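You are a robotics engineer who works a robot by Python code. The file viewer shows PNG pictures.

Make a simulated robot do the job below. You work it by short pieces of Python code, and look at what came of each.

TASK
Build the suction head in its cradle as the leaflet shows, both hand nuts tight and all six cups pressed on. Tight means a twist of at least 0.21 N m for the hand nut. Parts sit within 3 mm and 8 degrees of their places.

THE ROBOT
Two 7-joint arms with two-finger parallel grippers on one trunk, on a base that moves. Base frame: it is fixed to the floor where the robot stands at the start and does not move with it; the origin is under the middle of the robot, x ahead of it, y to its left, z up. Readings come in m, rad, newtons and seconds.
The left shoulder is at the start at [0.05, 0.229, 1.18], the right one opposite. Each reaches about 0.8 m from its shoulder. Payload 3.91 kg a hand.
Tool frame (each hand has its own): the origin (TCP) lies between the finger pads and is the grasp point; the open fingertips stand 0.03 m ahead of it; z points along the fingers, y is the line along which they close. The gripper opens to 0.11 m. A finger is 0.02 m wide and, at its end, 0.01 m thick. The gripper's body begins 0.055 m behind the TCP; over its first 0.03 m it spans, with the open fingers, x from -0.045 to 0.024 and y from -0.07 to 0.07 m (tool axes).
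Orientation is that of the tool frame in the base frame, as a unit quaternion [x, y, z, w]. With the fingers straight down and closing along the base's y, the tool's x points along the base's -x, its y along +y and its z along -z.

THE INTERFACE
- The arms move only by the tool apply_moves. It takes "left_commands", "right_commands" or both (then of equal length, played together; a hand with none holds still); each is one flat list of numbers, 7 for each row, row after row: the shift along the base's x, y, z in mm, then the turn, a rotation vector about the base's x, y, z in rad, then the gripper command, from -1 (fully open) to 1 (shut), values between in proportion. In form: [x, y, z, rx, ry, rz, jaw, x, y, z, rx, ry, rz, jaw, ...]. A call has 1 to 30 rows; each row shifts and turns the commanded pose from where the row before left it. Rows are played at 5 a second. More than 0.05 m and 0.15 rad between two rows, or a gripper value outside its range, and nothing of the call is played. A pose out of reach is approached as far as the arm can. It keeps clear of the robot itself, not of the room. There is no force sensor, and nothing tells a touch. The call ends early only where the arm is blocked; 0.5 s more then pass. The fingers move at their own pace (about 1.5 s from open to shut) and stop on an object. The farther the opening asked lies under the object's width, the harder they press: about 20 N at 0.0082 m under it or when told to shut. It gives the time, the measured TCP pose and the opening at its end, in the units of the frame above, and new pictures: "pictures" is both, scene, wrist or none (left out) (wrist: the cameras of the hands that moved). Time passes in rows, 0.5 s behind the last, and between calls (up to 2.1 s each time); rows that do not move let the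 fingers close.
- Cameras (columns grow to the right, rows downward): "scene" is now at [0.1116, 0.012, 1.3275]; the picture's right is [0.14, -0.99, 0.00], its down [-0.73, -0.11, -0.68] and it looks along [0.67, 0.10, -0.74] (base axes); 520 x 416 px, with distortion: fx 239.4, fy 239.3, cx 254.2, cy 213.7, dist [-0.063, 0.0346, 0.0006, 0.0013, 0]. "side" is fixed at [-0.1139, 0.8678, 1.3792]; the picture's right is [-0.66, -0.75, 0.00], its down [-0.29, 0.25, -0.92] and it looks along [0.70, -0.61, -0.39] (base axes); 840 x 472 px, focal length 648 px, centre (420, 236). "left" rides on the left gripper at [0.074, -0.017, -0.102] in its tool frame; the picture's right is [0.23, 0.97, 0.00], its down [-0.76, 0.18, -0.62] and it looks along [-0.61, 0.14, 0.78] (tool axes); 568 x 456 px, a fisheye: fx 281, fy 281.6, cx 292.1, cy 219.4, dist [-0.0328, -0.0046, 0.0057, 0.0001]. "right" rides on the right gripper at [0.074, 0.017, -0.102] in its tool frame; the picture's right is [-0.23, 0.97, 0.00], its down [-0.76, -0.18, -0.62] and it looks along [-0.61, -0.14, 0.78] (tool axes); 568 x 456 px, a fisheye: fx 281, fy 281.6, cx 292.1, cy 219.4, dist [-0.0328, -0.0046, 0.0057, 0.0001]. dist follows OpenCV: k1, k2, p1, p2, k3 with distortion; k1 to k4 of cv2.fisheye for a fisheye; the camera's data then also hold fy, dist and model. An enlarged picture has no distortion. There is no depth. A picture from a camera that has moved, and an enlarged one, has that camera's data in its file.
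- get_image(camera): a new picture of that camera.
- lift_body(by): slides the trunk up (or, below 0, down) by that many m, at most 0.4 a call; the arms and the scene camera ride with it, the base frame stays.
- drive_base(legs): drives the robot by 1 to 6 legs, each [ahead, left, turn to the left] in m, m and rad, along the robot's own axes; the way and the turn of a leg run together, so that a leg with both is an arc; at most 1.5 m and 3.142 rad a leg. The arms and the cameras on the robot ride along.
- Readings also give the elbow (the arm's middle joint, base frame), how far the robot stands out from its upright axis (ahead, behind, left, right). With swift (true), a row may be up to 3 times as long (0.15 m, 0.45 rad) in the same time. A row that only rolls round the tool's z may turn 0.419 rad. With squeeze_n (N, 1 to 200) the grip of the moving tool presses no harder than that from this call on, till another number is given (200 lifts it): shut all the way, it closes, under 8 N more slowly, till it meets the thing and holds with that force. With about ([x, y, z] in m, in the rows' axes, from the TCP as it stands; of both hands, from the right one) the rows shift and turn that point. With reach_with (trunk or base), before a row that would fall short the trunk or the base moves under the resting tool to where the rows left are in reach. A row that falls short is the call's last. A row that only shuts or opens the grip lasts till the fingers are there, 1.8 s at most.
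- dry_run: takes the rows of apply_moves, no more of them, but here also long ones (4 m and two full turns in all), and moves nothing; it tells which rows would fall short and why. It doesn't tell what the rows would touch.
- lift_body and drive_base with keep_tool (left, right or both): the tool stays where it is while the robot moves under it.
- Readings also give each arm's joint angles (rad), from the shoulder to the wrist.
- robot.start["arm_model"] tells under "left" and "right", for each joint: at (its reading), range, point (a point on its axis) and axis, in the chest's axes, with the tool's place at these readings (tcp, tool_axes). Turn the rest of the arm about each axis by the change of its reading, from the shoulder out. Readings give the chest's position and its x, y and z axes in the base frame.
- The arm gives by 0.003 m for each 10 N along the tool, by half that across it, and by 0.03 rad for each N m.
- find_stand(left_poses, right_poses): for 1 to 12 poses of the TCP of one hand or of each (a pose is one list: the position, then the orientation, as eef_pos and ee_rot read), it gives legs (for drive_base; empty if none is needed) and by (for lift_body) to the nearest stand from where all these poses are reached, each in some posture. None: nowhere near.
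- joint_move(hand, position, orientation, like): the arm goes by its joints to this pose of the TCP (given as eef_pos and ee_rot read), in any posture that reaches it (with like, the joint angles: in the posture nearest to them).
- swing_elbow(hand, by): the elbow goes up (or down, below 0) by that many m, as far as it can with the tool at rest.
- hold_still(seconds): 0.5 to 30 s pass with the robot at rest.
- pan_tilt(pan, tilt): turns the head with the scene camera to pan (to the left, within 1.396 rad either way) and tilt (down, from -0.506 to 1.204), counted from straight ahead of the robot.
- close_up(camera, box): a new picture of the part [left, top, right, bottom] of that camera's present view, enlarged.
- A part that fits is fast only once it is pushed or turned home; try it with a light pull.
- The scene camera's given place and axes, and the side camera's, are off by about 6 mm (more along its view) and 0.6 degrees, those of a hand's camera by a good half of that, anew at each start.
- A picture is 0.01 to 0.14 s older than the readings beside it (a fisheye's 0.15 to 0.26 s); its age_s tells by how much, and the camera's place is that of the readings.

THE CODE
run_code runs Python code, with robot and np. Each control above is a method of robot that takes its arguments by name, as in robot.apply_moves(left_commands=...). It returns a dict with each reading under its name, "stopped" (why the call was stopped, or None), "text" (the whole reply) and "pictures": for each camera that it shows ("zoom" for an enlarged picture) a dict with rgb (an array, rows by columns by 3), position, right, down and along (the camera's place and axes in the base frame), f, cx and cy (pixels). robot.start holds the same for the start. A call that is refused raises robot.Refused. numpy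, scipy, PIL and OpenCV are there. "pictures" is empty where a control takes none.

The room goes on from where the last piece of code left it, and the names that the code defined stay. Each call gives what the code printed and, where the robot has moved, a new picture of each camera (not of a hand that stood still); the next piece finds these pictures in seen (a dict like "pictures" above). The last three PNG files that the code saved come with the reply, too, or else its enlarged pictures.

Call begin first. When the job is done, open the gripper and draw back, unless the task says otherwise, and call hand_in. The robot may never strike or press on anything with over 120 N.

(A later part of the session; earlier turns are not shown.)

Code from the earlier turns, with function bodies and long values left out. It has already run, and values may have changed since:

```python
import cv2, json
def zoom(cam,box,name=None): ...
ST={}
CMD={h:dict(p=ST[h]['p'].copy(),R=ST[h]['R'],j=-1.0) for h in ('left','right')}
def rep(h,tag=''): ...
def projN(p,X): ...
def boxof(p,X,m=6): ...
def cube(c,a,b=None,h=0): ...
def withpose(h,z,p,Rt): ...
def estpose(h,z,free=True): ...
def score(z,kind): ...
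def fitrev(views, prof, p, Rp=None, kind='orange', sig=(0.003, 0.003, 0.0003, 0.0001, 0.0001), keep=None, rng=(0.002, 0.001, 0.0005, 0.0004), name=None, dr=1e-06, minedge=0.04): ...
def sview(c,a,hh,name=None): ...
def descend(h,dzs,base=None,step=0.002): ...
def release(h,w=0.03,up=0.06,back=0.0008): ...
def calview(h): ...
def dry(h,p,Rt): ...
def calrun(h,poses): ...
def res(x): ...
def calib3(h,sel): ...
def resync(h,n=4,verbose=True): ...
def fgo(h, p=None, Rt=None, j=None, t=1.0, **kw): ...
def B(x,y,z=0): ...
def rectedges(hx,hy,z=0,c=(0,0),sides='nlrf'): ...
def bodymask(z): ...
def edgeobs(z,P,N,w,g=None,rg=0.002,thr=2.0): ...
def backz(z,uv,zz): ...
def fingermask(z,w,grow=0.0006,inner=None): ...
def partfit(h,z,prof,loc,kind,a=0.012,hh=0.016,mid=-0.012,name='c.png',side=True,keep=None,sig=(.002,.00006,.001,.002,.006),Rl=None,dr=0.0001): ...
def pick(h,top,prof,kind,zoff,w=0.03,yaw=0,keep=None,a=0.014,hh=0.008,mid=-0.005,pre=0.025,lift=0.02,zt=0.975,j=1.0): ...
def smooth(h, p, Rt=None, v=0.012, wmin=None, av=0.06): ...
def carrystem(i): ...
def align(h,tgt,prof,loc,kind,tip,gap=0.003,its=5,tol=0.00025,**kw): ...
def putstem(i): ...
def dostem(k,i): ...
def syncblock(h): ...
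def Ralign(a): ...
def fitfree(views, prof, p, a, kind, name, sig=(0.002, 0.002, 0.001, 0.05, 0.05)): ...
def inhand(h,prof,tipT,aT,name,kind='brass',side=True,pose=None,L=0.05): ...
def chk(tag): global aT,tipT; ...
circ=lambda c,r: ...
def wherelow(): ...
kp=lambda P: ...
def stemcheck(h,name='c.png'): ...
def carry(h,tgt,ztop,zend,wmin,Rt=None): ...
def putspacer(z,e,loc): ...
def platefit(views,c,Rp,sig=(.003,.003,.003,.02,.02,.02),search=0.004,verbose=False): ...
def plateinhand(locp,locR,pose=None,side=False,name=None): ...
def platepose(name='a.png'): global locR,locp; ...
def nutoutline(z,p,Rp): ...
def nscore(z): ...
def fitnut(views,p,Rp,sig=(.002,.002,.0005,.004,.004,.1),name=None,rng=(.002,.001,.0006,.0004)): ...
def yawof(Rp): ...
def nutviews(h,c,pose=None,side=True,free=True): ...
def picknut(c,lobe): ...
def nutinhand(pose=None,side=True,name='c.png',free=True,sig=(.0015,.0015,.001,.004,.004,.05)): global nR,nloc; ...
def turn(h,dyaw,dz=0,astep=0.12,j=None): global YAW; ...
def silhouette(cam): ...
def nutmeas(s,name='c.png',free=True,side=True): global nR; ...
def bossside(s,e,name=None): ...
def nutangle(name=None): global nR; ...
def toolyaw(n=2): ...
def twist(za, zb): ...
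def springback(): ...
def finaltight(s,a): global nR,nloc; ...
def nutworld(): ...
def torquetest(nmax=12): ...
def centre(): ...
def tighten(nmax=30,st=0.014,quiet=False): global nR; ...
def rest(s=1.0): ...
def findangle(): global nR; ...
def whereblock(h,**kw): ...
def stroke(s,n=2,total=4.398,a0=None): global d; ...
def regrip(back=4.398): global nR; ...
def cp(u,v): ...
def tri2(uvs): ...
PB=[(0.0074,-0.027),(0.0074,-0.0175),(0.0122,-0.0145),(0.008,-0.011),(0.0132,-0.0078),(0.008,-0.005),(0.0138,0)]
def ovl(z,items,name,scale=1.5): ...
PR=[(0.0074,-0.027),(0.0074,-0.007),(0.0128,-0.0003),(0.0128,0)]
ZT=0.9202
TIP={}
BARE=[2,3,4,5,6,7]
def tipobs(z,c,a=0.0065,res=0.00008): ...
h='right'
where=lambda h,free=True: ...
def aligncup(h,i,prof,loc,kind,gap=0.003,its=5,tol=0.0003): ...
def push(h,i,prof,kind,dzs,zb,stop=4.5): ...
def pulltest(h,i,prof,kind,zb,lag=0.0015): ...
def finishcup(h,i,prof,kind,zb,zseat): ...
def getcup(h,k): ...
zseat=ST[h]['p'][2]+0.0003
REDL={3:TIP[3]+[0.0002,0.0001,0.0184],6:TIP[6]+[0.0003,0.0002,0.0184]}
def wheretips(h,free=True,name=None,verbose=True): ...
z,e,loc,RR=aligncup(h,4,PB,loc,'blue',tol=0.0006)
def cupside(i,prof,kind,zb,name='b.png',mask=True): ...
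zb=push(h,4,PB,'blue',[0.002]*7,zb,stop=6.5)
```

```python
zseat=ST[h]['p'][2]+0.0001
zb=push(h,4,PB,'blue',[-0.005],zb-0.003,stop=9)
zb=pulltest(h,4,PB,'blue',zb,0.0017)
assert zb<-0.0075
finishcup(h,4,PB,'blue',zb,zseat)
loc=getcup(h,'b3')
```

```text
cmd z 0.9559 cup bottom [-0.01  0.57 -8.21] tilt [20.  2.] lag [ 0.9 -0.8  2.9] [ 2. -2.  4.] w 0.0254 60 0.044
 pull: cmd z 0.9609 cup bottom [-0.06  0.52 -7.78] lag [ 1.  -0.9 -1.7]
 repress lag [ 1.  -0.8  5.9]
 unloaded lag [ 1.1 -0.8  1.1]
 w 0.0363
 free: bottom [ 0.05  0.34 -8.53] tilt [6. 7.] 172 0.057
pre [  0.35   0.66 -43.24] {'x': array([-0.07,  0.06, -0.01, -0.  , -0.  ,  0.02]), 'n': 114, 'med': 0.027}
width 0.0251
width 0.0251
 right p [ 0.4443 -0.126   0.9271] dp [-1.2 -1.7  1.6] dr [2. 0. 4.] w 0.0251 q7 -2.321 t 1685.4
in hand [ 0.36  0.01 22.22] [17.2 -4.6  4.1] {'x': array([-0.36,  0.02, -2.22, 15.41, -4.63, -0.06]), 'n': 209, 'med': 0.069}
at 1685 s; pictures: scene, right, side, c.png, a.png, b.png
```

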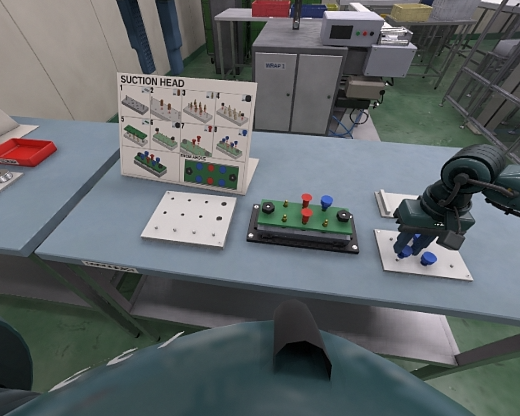

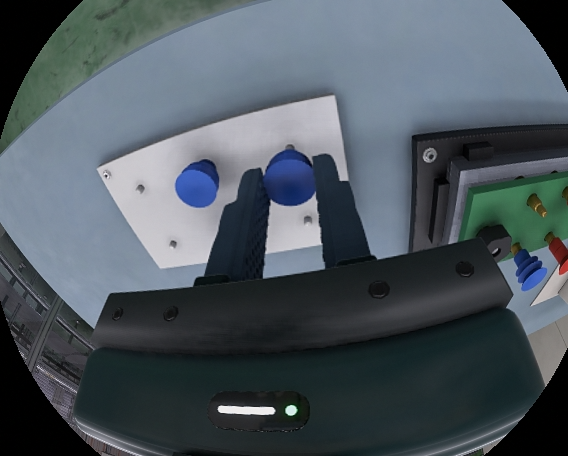

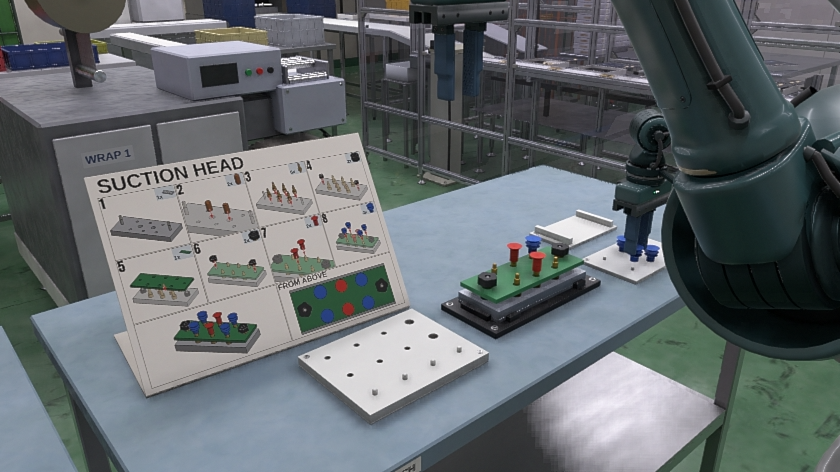

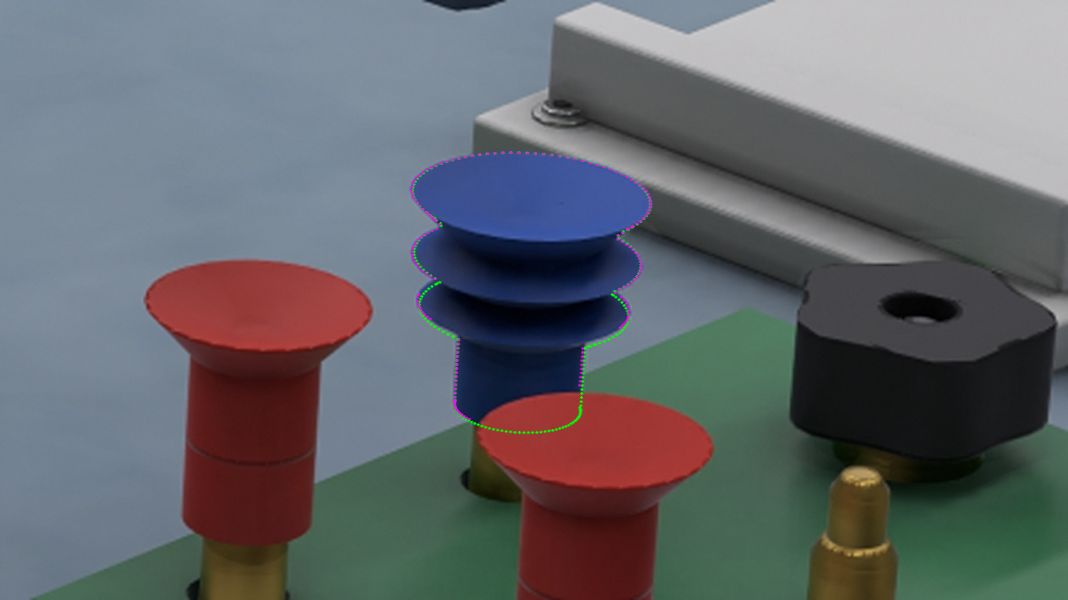

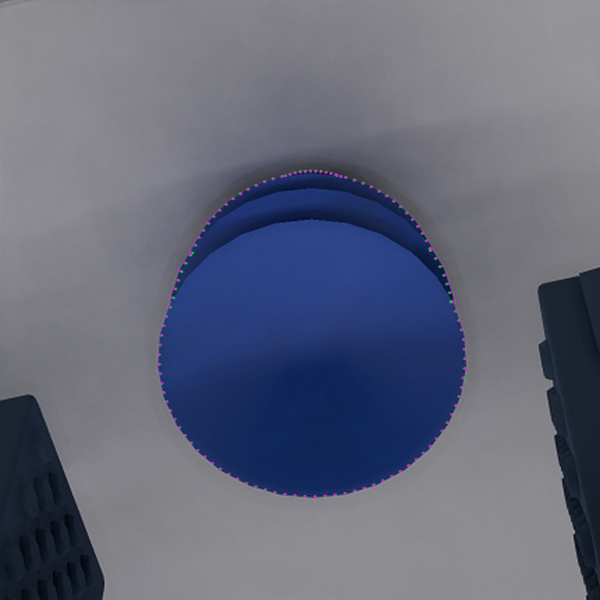

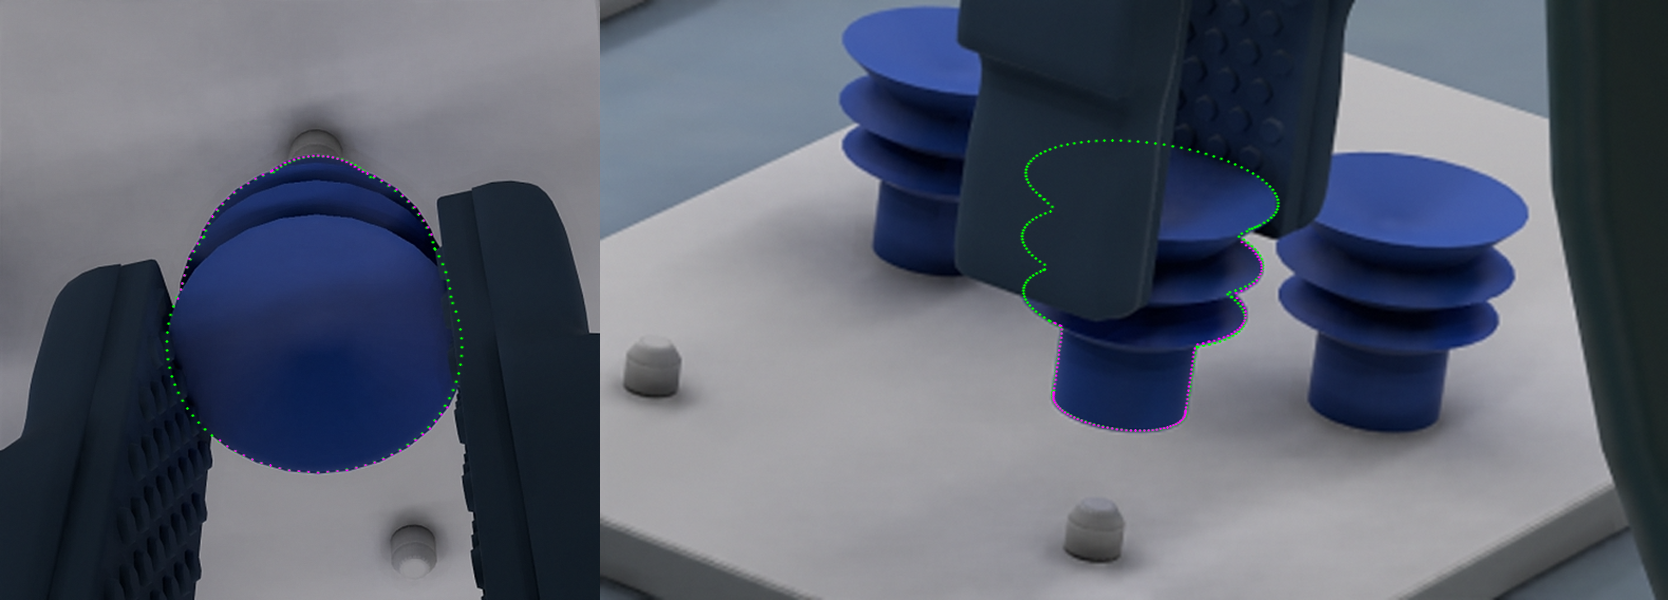

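```python
carry(h,TIP[7],1.002,ZT+0.006+0.027+loc[2],0.02); rep(h)
z,e,loc,RR=aligncup(h,7,PB,loc,'blue',tol=0.0006)
rep(h)
```

```text
right p [0.4879 0.0464 0.9786] dp [-1.8 -0.1  3.2] dr [ 2. -0.  4.] w 0.0251 q7 -2.061 t 1694.5
  marks [(2, (0.26, 1.7), 0.8), (5, (0.5, 1.7), 0.85), (-6, (0.41, 1.97), 72.0)]
3 e [-1.42 -1.05  8.22] loc [ 0.13  0.01 22.83] tilt [ 2.7 -8.9  4.5] 189 0.055
  marks [(2, (-0.3, 1.22), 0.82), (5, (-0.22, 1.22), 0.83), (-6, (-0.3, 1.41), 73.0)]
3 e [-0.15 -1.11  2.78] loc [ 0.06  0.01 22.78] tilt [-2.8  3.8  4.4] 207 0.093
  marks [(2, (-0.14, 0.98), 0.81), (5, (-0.06, 0.98), 0.84), (-6, (-0.17, 1.16), 72.0)]
3 e [-0.39  0.38  2.87] loc [ 0.14  0.02 22.7 ] tilt [-4.1  1.6  4.5] 203 0.105
 right p [0.4896 0.0472 0.9725] dp [-1.6 -1.5  2.2] dr [ 2. -0.  4.] w 0.0251 q7 -2.065 t 1697.6
at 1698 s; pictures: scene, right, side, a.png
```

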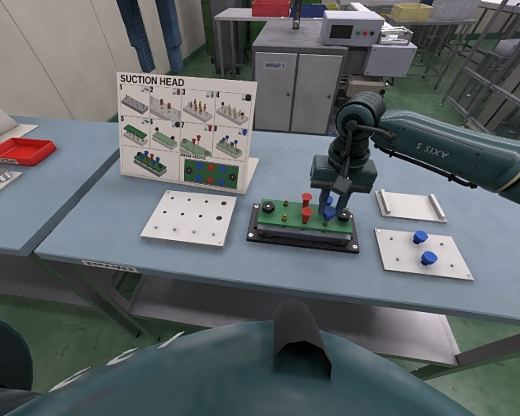

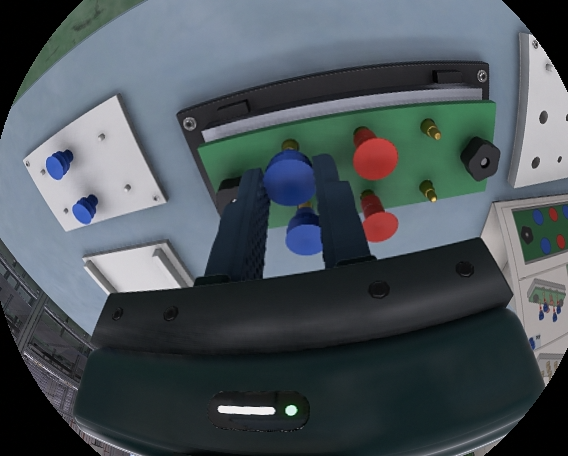

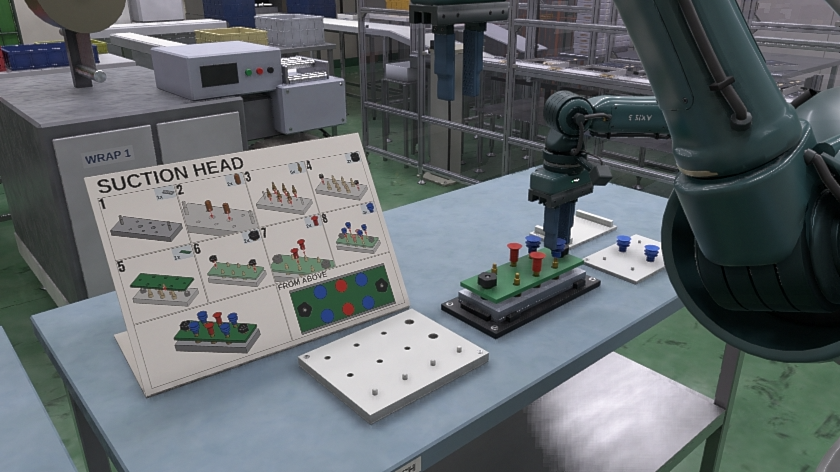

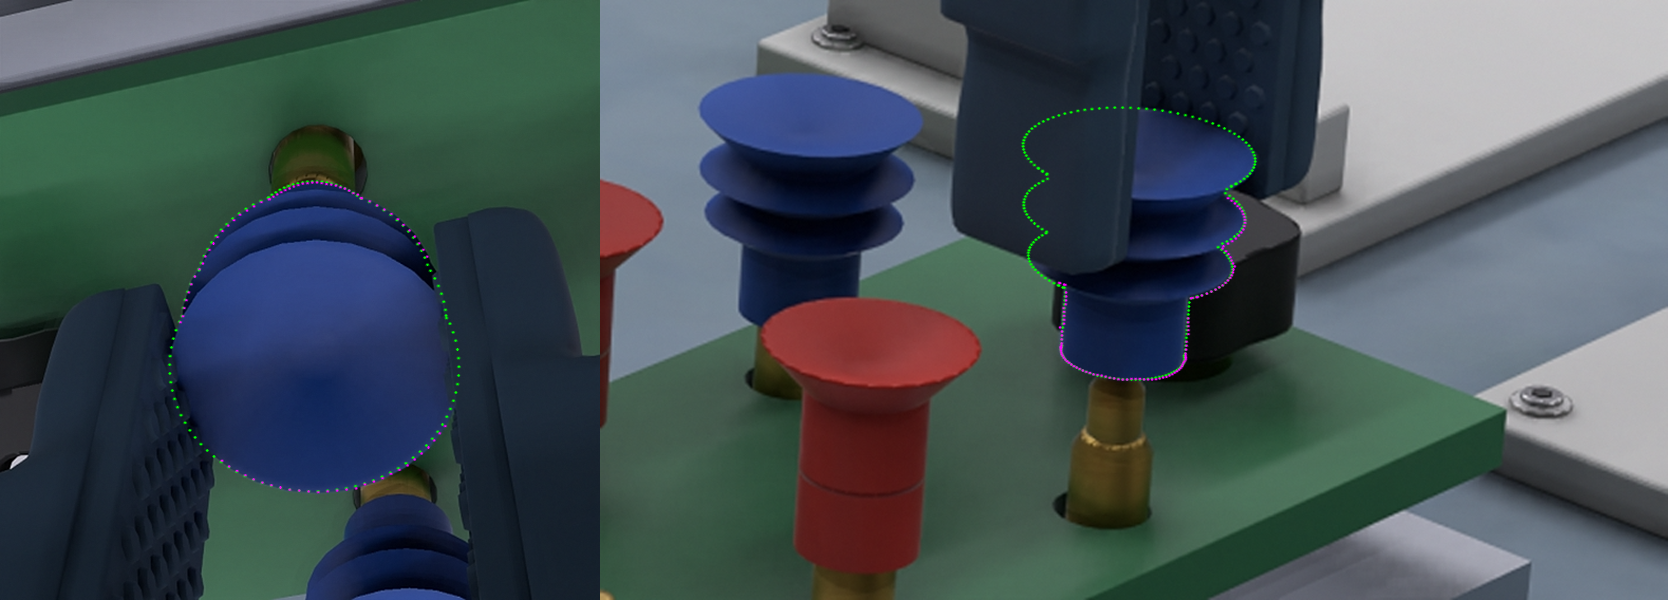

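```python
CMD[h]['p']=CMD[h]['p']+np.array([-0.0015,-0.0008,0.0023])
zb=push(h,7,PB,'blue',[0.003,0.0025],e[2],stop=3.0)
assert zb<-0.0015
zb=push(h,7,PB,'blue',[0.002]*8,zb,stop=6.2)
```

```text
cmd z 0.9696 cup bottom [ 0.02 -0.19  0.18] tilt [-5. -3.] lag [-0.5 -0.5 -0.3] [ 2. -0.  4.] w 0.0251 105 0.033
 cmd z 0.9671 cup bottom [ 0.35 -0.41 -1.84] tilt [-12. -17.] lag [ 0.  -0.6  1.7] [ 0. -2.  4.] w 0.0251 104 0.037
 cmd z 0.9651 cup bottom [ 0.42 -0.41 -3.2 ] tilt [-13. -19.] lag [-0.8  0.3  1.7] [0. 0. 4.] w 0.0251 98 0.035
 cmd z 0.9631 cup bottom [ 0.43 -0.38 -3.83] tilt [-12. -19.] lag [-0.5 -1.   2.3] [0. 0. 4.] w 0.0251 99 0.035
 cmd z 0.9611 cup bottom [ 0.5  -0.33 -5.32] tilt [-11. -21.] lag [-0.4 -0.6  3.5] [ 0. -2.  4.] w 0.0251 101 0.035
 cmd z 0.9591 cup bottom [ 0.43 -0.17 -7.39] tilt [ -5. -18.] lag [-0.9 -1.5  2.8] [0. 0. 4.] w 0.0251 98 0.03
 cmd z 0.9571 cup bottom [ 0.45 -0.12 -8.49] tilt [ -3. -19.] lag [ 0.5 -0.6  4.2] [0. 0. 4.] w 0.0251 98 0.036
 cmd z 0.9551 cup bottom [ 0.41  0.06 -8.87] tilt [  3. -16.] lag [ 0.5 -0.5  5.8] [ 0. -2.  4.] w 0.0251 101 0.04
 cmd z 0.9531 cup bottom [ 0.43  0.14 -8.97] tilt [  6. -16.] lag [ 1.  -0.6  8.1] [ 0. -6.  4.] w 0.0251 106 0.044
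 stop
at 1711 s; pictures: scene, right, side, b.png
```

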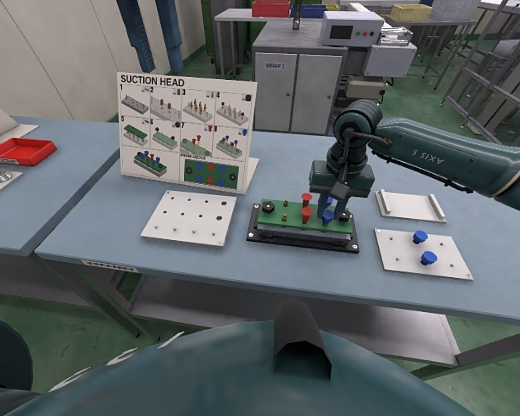

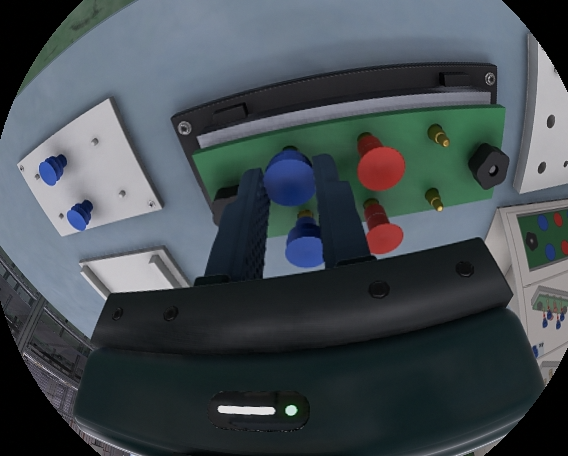

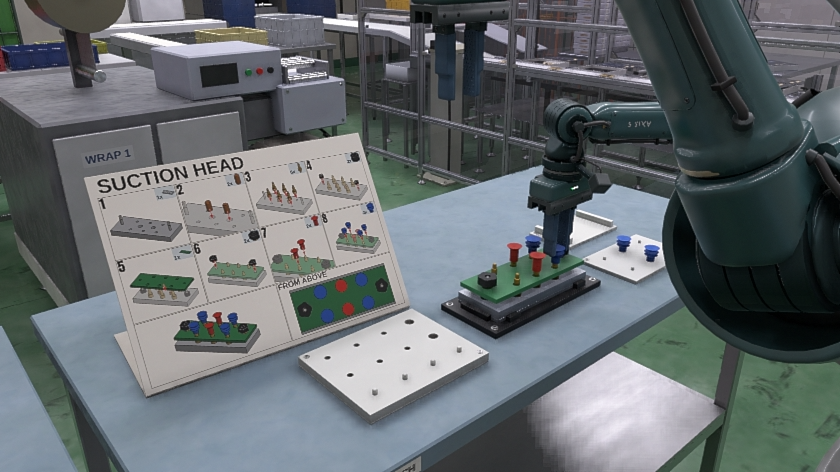

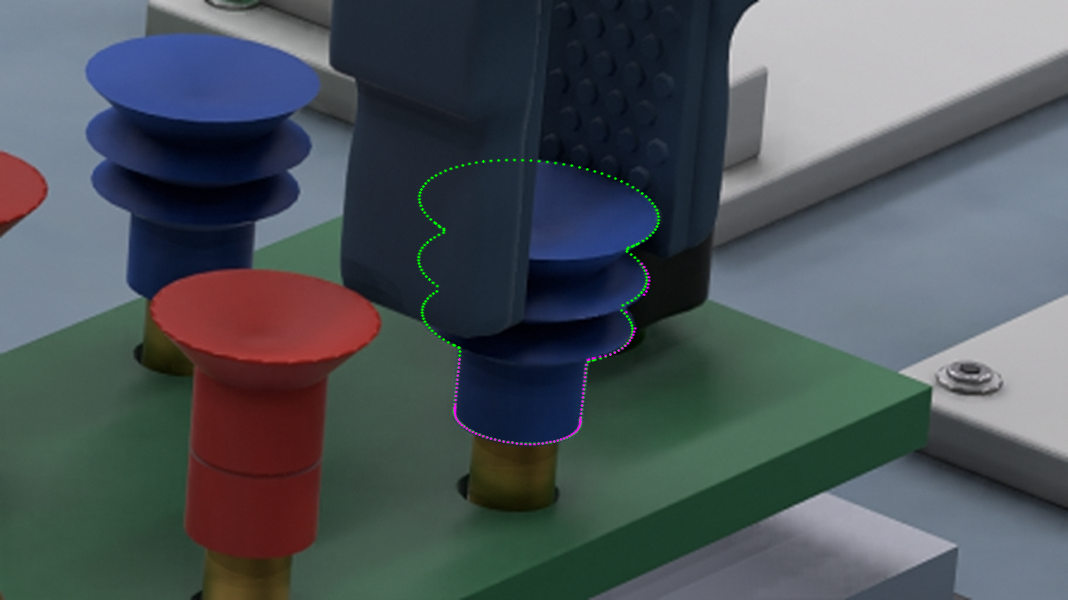

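```python
zseat=ST[h]['p'][2]-0.0001
zb=push(h,7,PB,'blue',[-0.005],zb-0.003,stop=9)
zb=pulltest(h,7,PB,'blue',zb,0.0017)
assert zb<-0.0078
finishcup(h,7,PB,'blue',zb,zseat)
loc=getcup(h,'b2')
```

```text
cmd z 0.9581 cup bottom [ 0.4   0.16 -8.94] tilt [  7. -15.] lag [ 1.1 -0.6  3.1] [ 0. -2.  6.] w 0.0251 107 0.042
 pull: cmd z 0.9626 cup bottom [ 0.38  0.15 -8.49] lag [ 1.3 -0.7 -1. ]
 repress lag [ 1.4 -0.6  5.9]
 unloaded lag [ 1.2 -0.7  1.1]
 w 0.0363
 free: bottom [ 0.43  0.08 -8.61] tilt [ -1. -10.] 208 0.066
pre [  0.5    0.08 -42.17] {'x': array([ 0.02,  0.07, -0.01, -0.  , -0.  ,  0.02]), 'n': 115, 'med': 0.03}
width 0.0256
width 0.0256
 right p [ 0.5056 -0.185   0.9252] dp [ 0.3 -0.3 -0.2] dr [ 2. -2.  6.] w 0.0256 q7 -2.601 t 1734.6
in hand [ 0.41  0.02 20.64] [25.4  6.8  4.4] {'x': array([-0.41,  0.02, -0.64, 23.73,  8.26, -0.08]), 'n': 195, 'med': 0.041}
at 1735 s; pictures: scene, right, side, c.png, a.png, b.png
```

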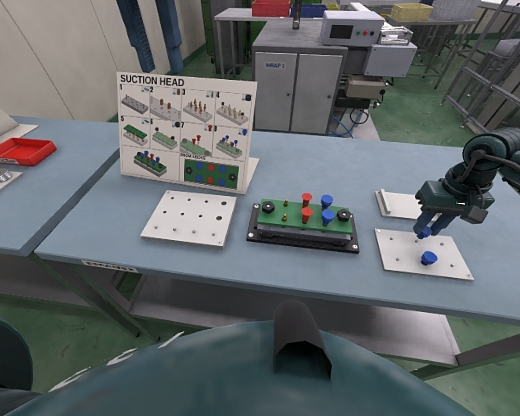

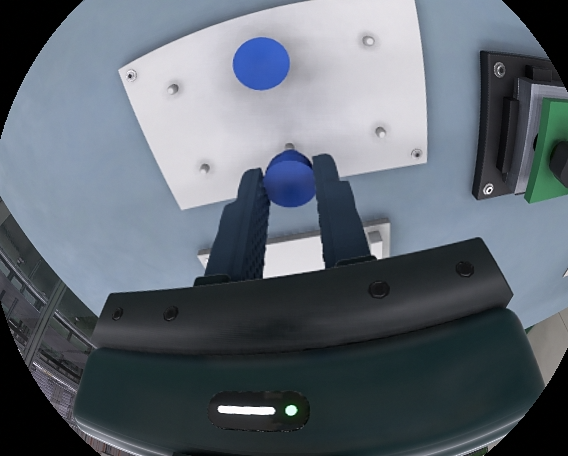

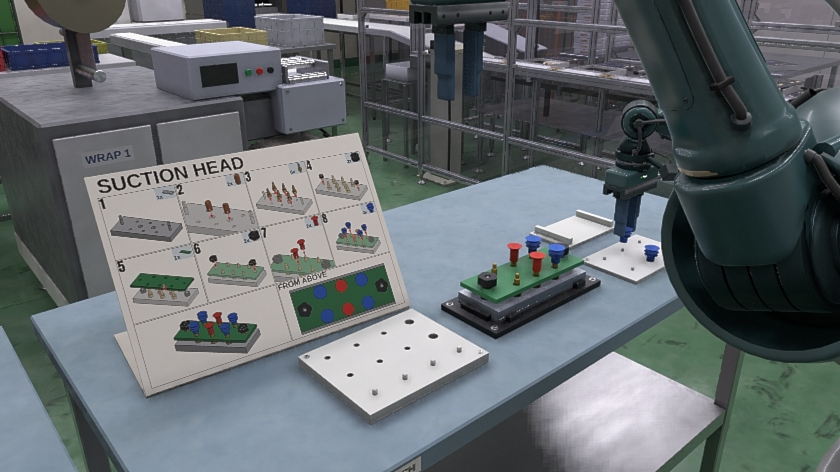

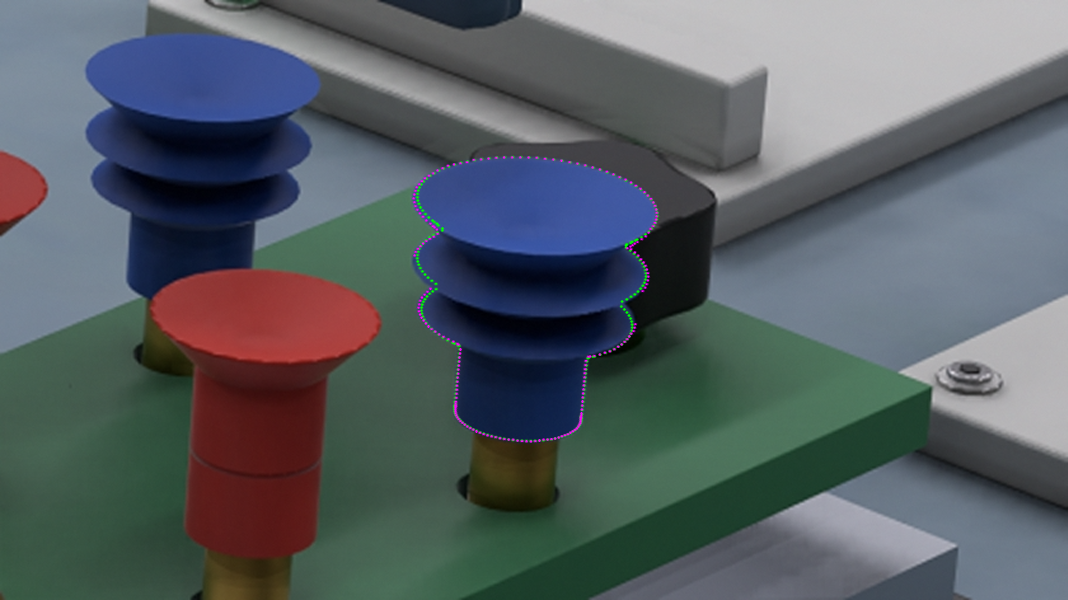

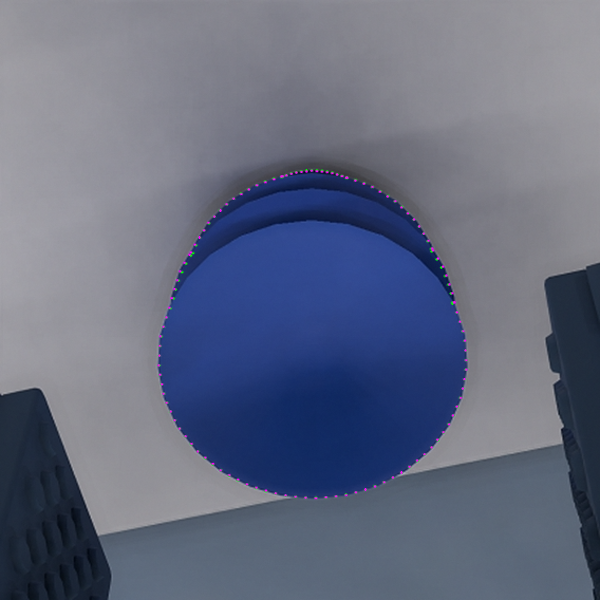

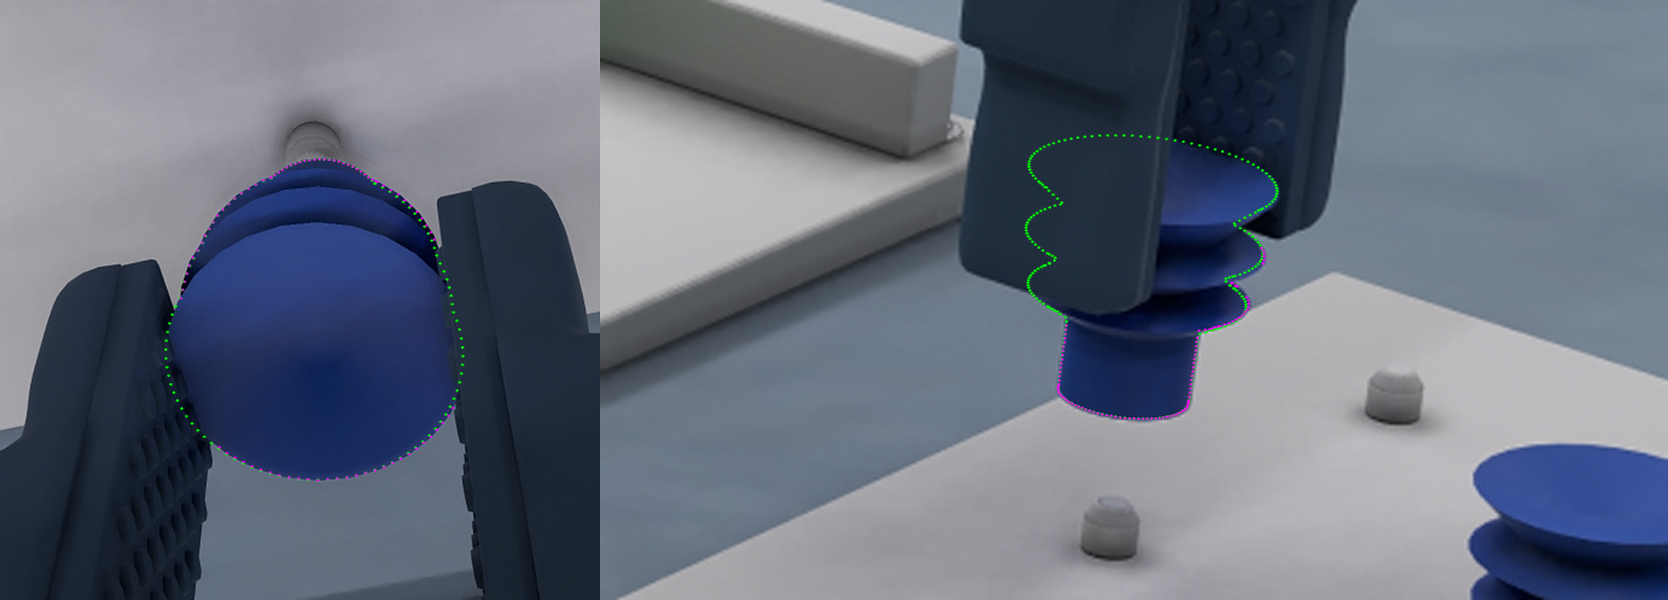

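```python
carry(h,TIP[2],1.005,ZT+0.007+0.027+loc[2],0.02); rep(h)
z,e,loc,RR=aligncup(h,2,PB,loc,'blue',tol=0.0006)
rep(h)
```

```text
right p [0.5412 0.1396 0.9764] dp [ 0.5 -1.9  1.6] dr [ 2. -2.  6.] w 0.0256 q7 -2.164 t 1746.3
  marks [(5, (0.1, 0.82), 0.82), (-3, (0.08, 0.82), 86.0)]
2 e [ 0.65 -1.88  8.28] loc [ 0.15  0.02 21.33] tilt [23.2 -1.2  5.5] 203 0.061
  marks [(5, (0.18, 0.9), 0.83), (-3, (0.12, 0.83), 88.0)]
2 e [0.46 0.05 3.2 ] loc [ 0.12  0.02 21.4 ] tilt [25.4 -3.8  4.9] 195 0.072
 right p [0.5409 0.1409 0.9711] dp [ 0.5 -2.5  1.5] dr [ 2. -2.  6.] w 0.0256 q7 -2.162 t 1747.8
at 1748 s; pictures: scene, right, side, a.png
```

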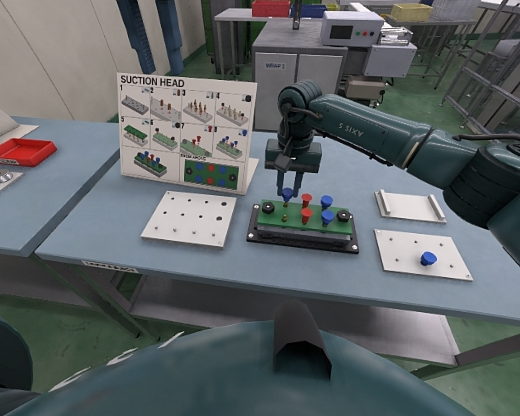

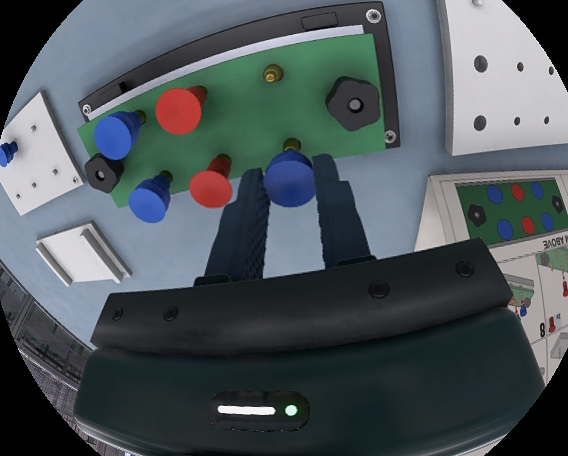

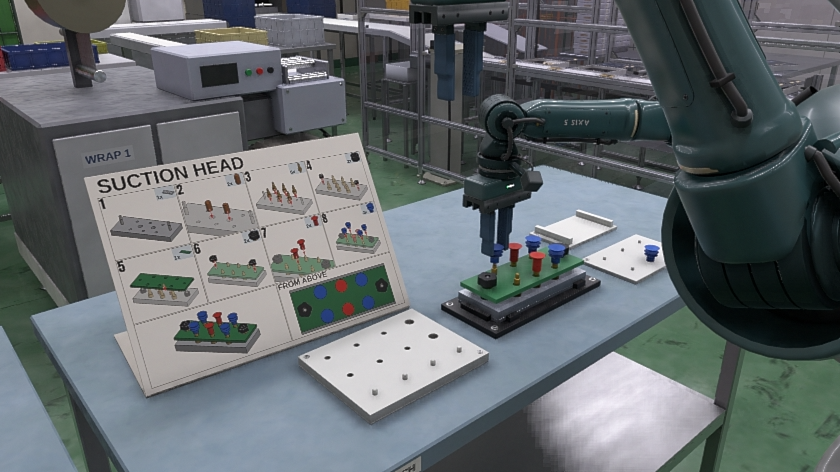

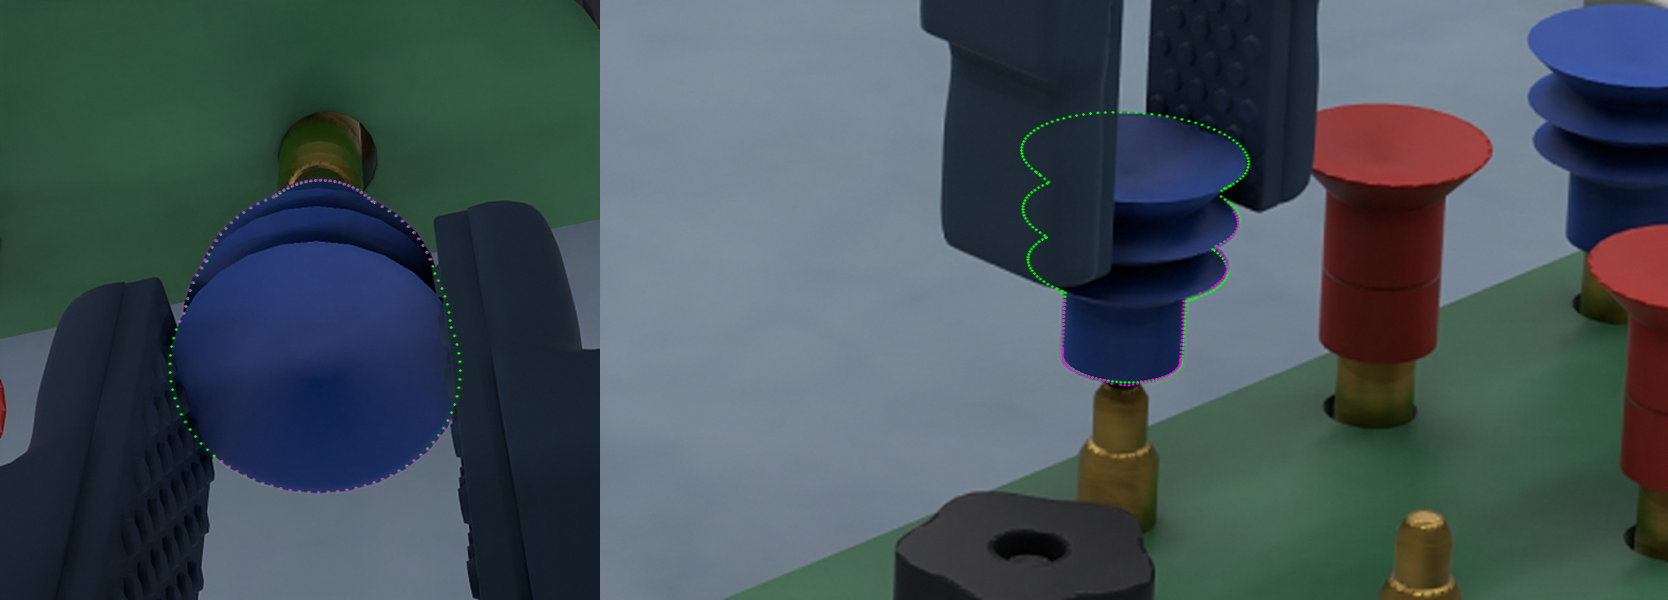

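```python
CMD[h]['p']=CMD[h]['p']+np.array([0.0003,-0.0018,0.0013])
zb=push(h,2,PB,'blue',[0.003,0.0028],e[2],stop=3.0)
assert zb<-0.0015
zb=push(h,2,PB,'blue',[0.002]*8,zb,stop=6.2)
```

```text
cmd z 0.9679 cup bottom [0.2  0.22 0.03] tilt [ 8. -7.] lag [ 0.2 -0.1  1. ] [ 2. -2.  6.] w 0.0256 106 0.035
 cmd z 0.9651 cup bottom [ 0.14  0.06 -2.21] tilt [ 2. -5.] lag [ 0.3 -1.4  0. ] [ 2. -4.  6.] w 0.0256 97 0.047
 cmd z 0.9631 cup bottom [ 0.19  0.02 -2.85] tilt [ 1. -7.] lag [ 0.1 -0.1  2.1] [ 2. -4.  6.] w 0.0256 99 0.046
 cmd z 0.9611 cup bottom [ 0.17  0.09 -4.34] tilt [ 3. -6.] lag [ 0.5 -0.5  2.4] [ 2. -4.  6.] w 0.0256 98 0.045
 cmd z 0.9591 cup bottom [ 0.23  0.06 -5.06] tilt [ 2. -7.] lag [0.  1.  3.7] [ 4. -2.  4.] w 0.0256 95 0.047
 cmd z 0.9571 cup bottom [ 0.16  0.17 -8.13] tilt [ 5. -5.] lag [0.5 0.7 3.2] [ 2. -0.  4.] w 0.0256 99 0.045
 cmd z 0.9551 cup bottom [ 0.21  0.19 -8.49] tilt [ 6. -6.] lag [0.5 0.8 4.8] [ 2. -2.  4.] w 0.0256 98 0.042
 cmd z 0.9531 cup bottom [ 0.19  0.26 -8.63] tilt [ 8. -5.] lag [0.6 0.8 6.7] [ 2. -2.  4.] w 0.0256 99 0.042
 stop
at 1760 s; pictures: scene, right, side, b.png
```

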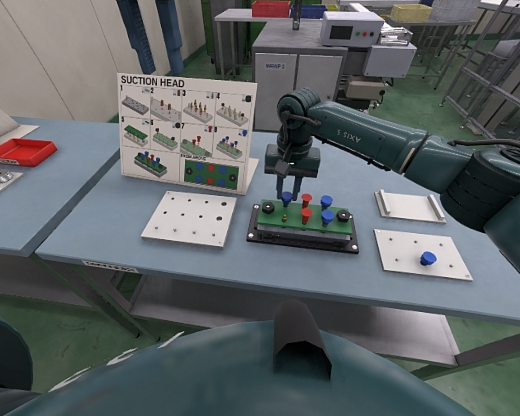

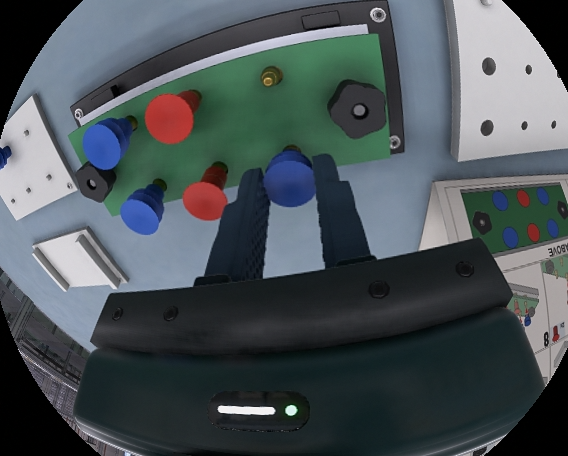

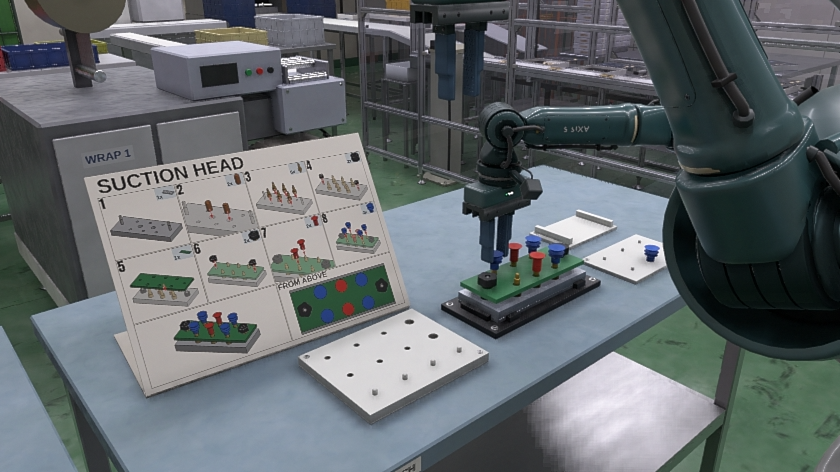

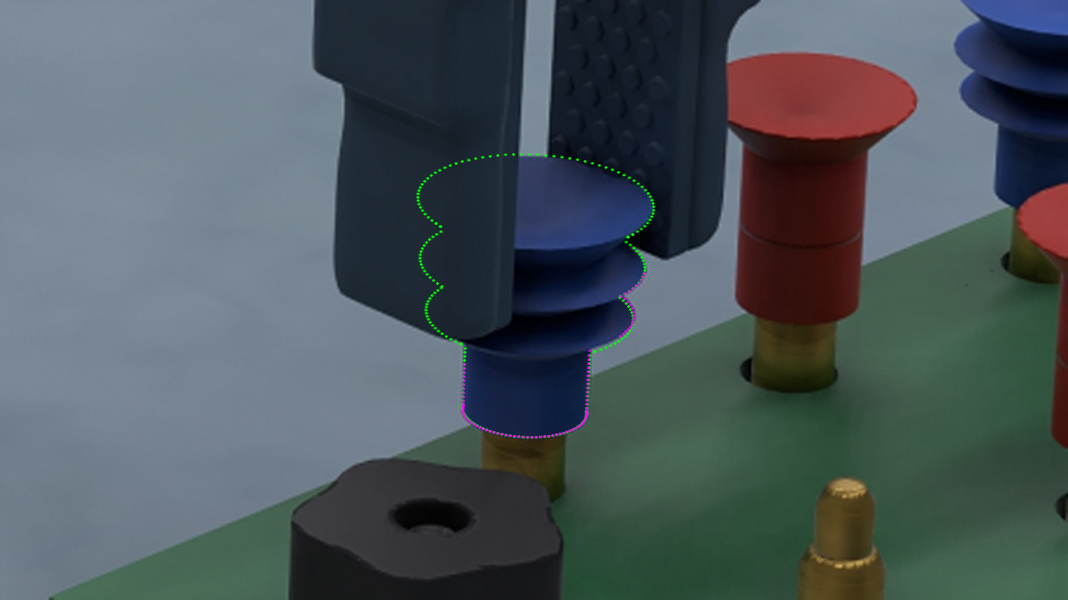

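```python
zb=push(h,2,PB,'blue',[0.0015],zb+0.0009,stop=10)
zseat=ST[h]['p'][2]-0.0001
zb=push(h,2,PB,'blue',[-0.005],zb-0.003,stop=9)
zb=pulltest(h,2,PB,'blue',zb,0.0017)
assert zb<-0.0076
finishcup(h,2,PB,'blue',zb,zseat)
loc=getcup(h,'b4')
```

```text
cmd z 0.9516 cup bottom [ 0.19  0.4  -8.82] tilt [12. -4.] lag [ 0.9 -1.   6.9] [ 2. -6.  6.] w 0.0256 97 0.038
 cmd z 0.9566 cup bottom [ 0.17  0.38 -8.8 ] tilt [11. -3.] lag [ 1. -1.  2.] [ 2. -4.  6.] w 0.0256 98 0.044
 pull: cmd z 0.9606 cup bottom [ 0.15  0.35 -8.41] lag [ 1.1 -1.1 -1.7]
 repress lag [ 1.  -1.   5.9]
 unloaded lag [ 1.1 -1.   1.1]
 w 0.0362
 free: bottom [-0.    0.67 -8.5 ] tilt [19.  7.] 208 0.049
pre [ -0.23   0.03 -41.86] {'x': array([-0.3 ,  0.05, -0.02, -0.  , -0.  ,  0.01]), 'n': 115, 'med': 0.032}
width 0.0255
width 0.0255
 right p [ 0.4445 -0.1841  0.9249] dp [-0.2  0.8 -0.3] dr [2. 6. 6.] w 0.0255 q7 -2.491 t 1785.6
in hand [ 0.05  0.03 19.32] [20.7 -6.9  5.5] {'x': array([ -0.04,   0.03,   0.68,  19.26, -12.46,  -0.1 ]), 'n': 190, 'med': 0.08}
at 1786 s; pictures: scene, right, side, c.png, a.png, b.png
```

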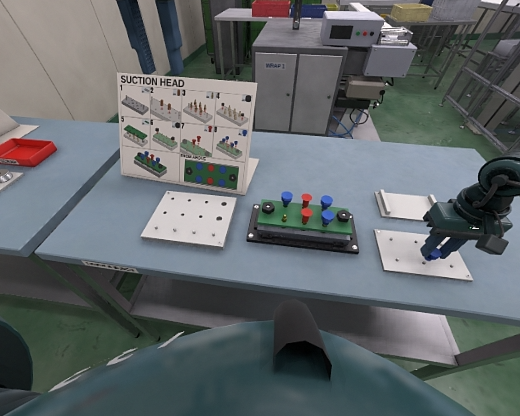

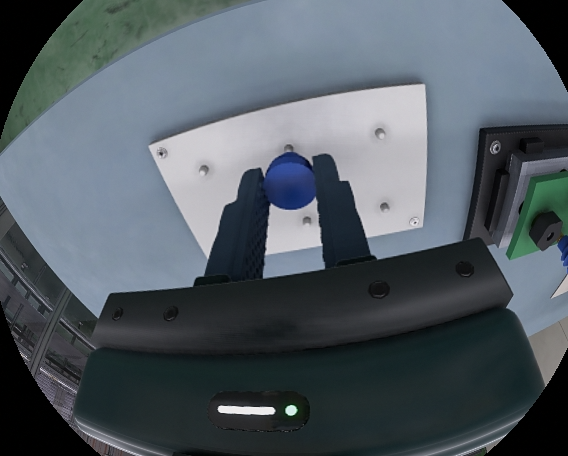

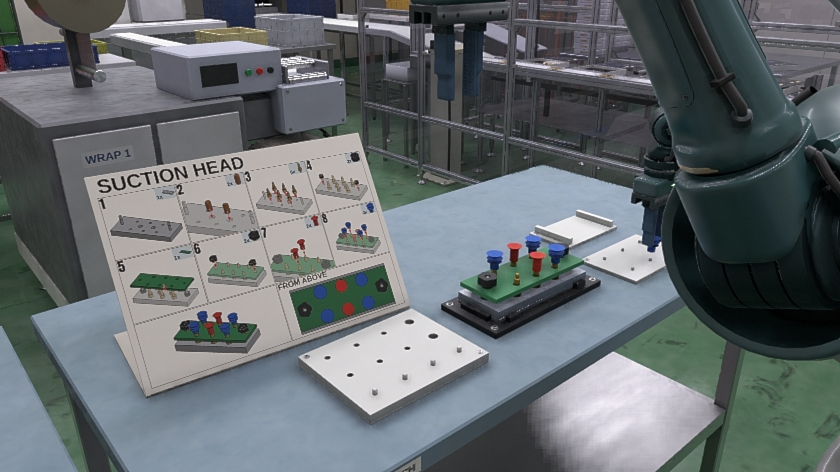

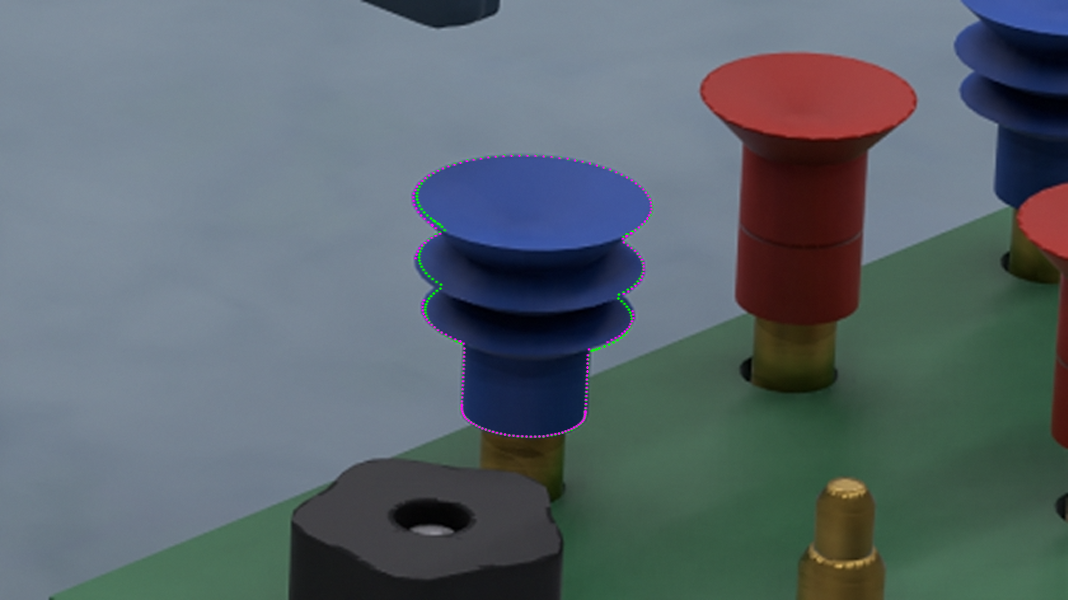

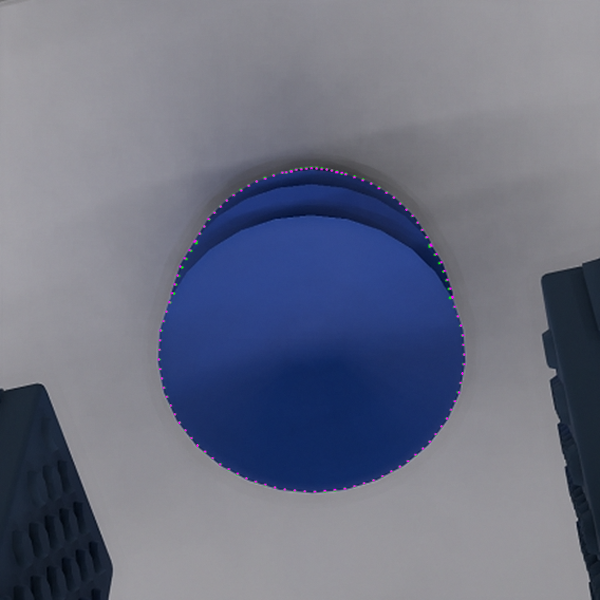

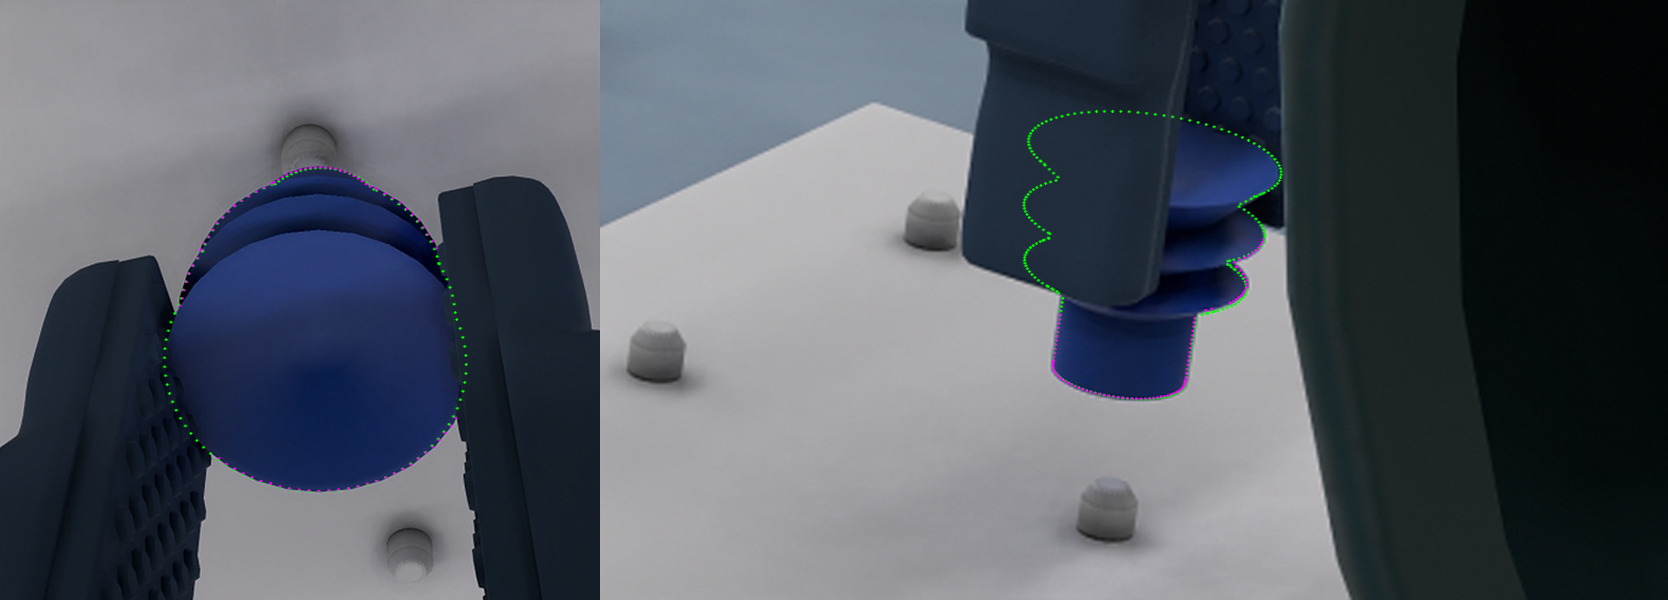

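```python
carry(h,TIP[5],1.005,ZT+0.008+0.027+loc[2],0.02); rep(h)
z,e,loc,RR=aligncup(h,5,PB,loc,'blue',tol=0.0006)
rep(h)
```

```text
right p [0.49   0.1423 0.9753] dp [-0.8  0.3  0.8] dr [ 0. -2.  8.] w 0.0255 q7 -1.976 t 1798.0
  marks [(-6, (-0.55, 1.16), 89.0)]
1 e [ 0.62 -0.06  8.25] loc [ 0.06  0.02 19.3 ] tilt [ 23.5 -17.4   4.9] 166 0.078
  marks [(-6, (-0.61, 0.44), 91.0)]
1 e [-0.56  0.03  2.83] loc [-0.46  0.01 20.11] tilt [14.8 -9.2  6.3] 189 0.074
 right p [0.4883 0.1415 0.97  ] dp [-2.2 -0.6  0.7] dr [ 0. -2.  8.] w 0.0255 q7 -1.972 t 1799.6
at 1800 s; pictures: scene, right, side, a.png
```

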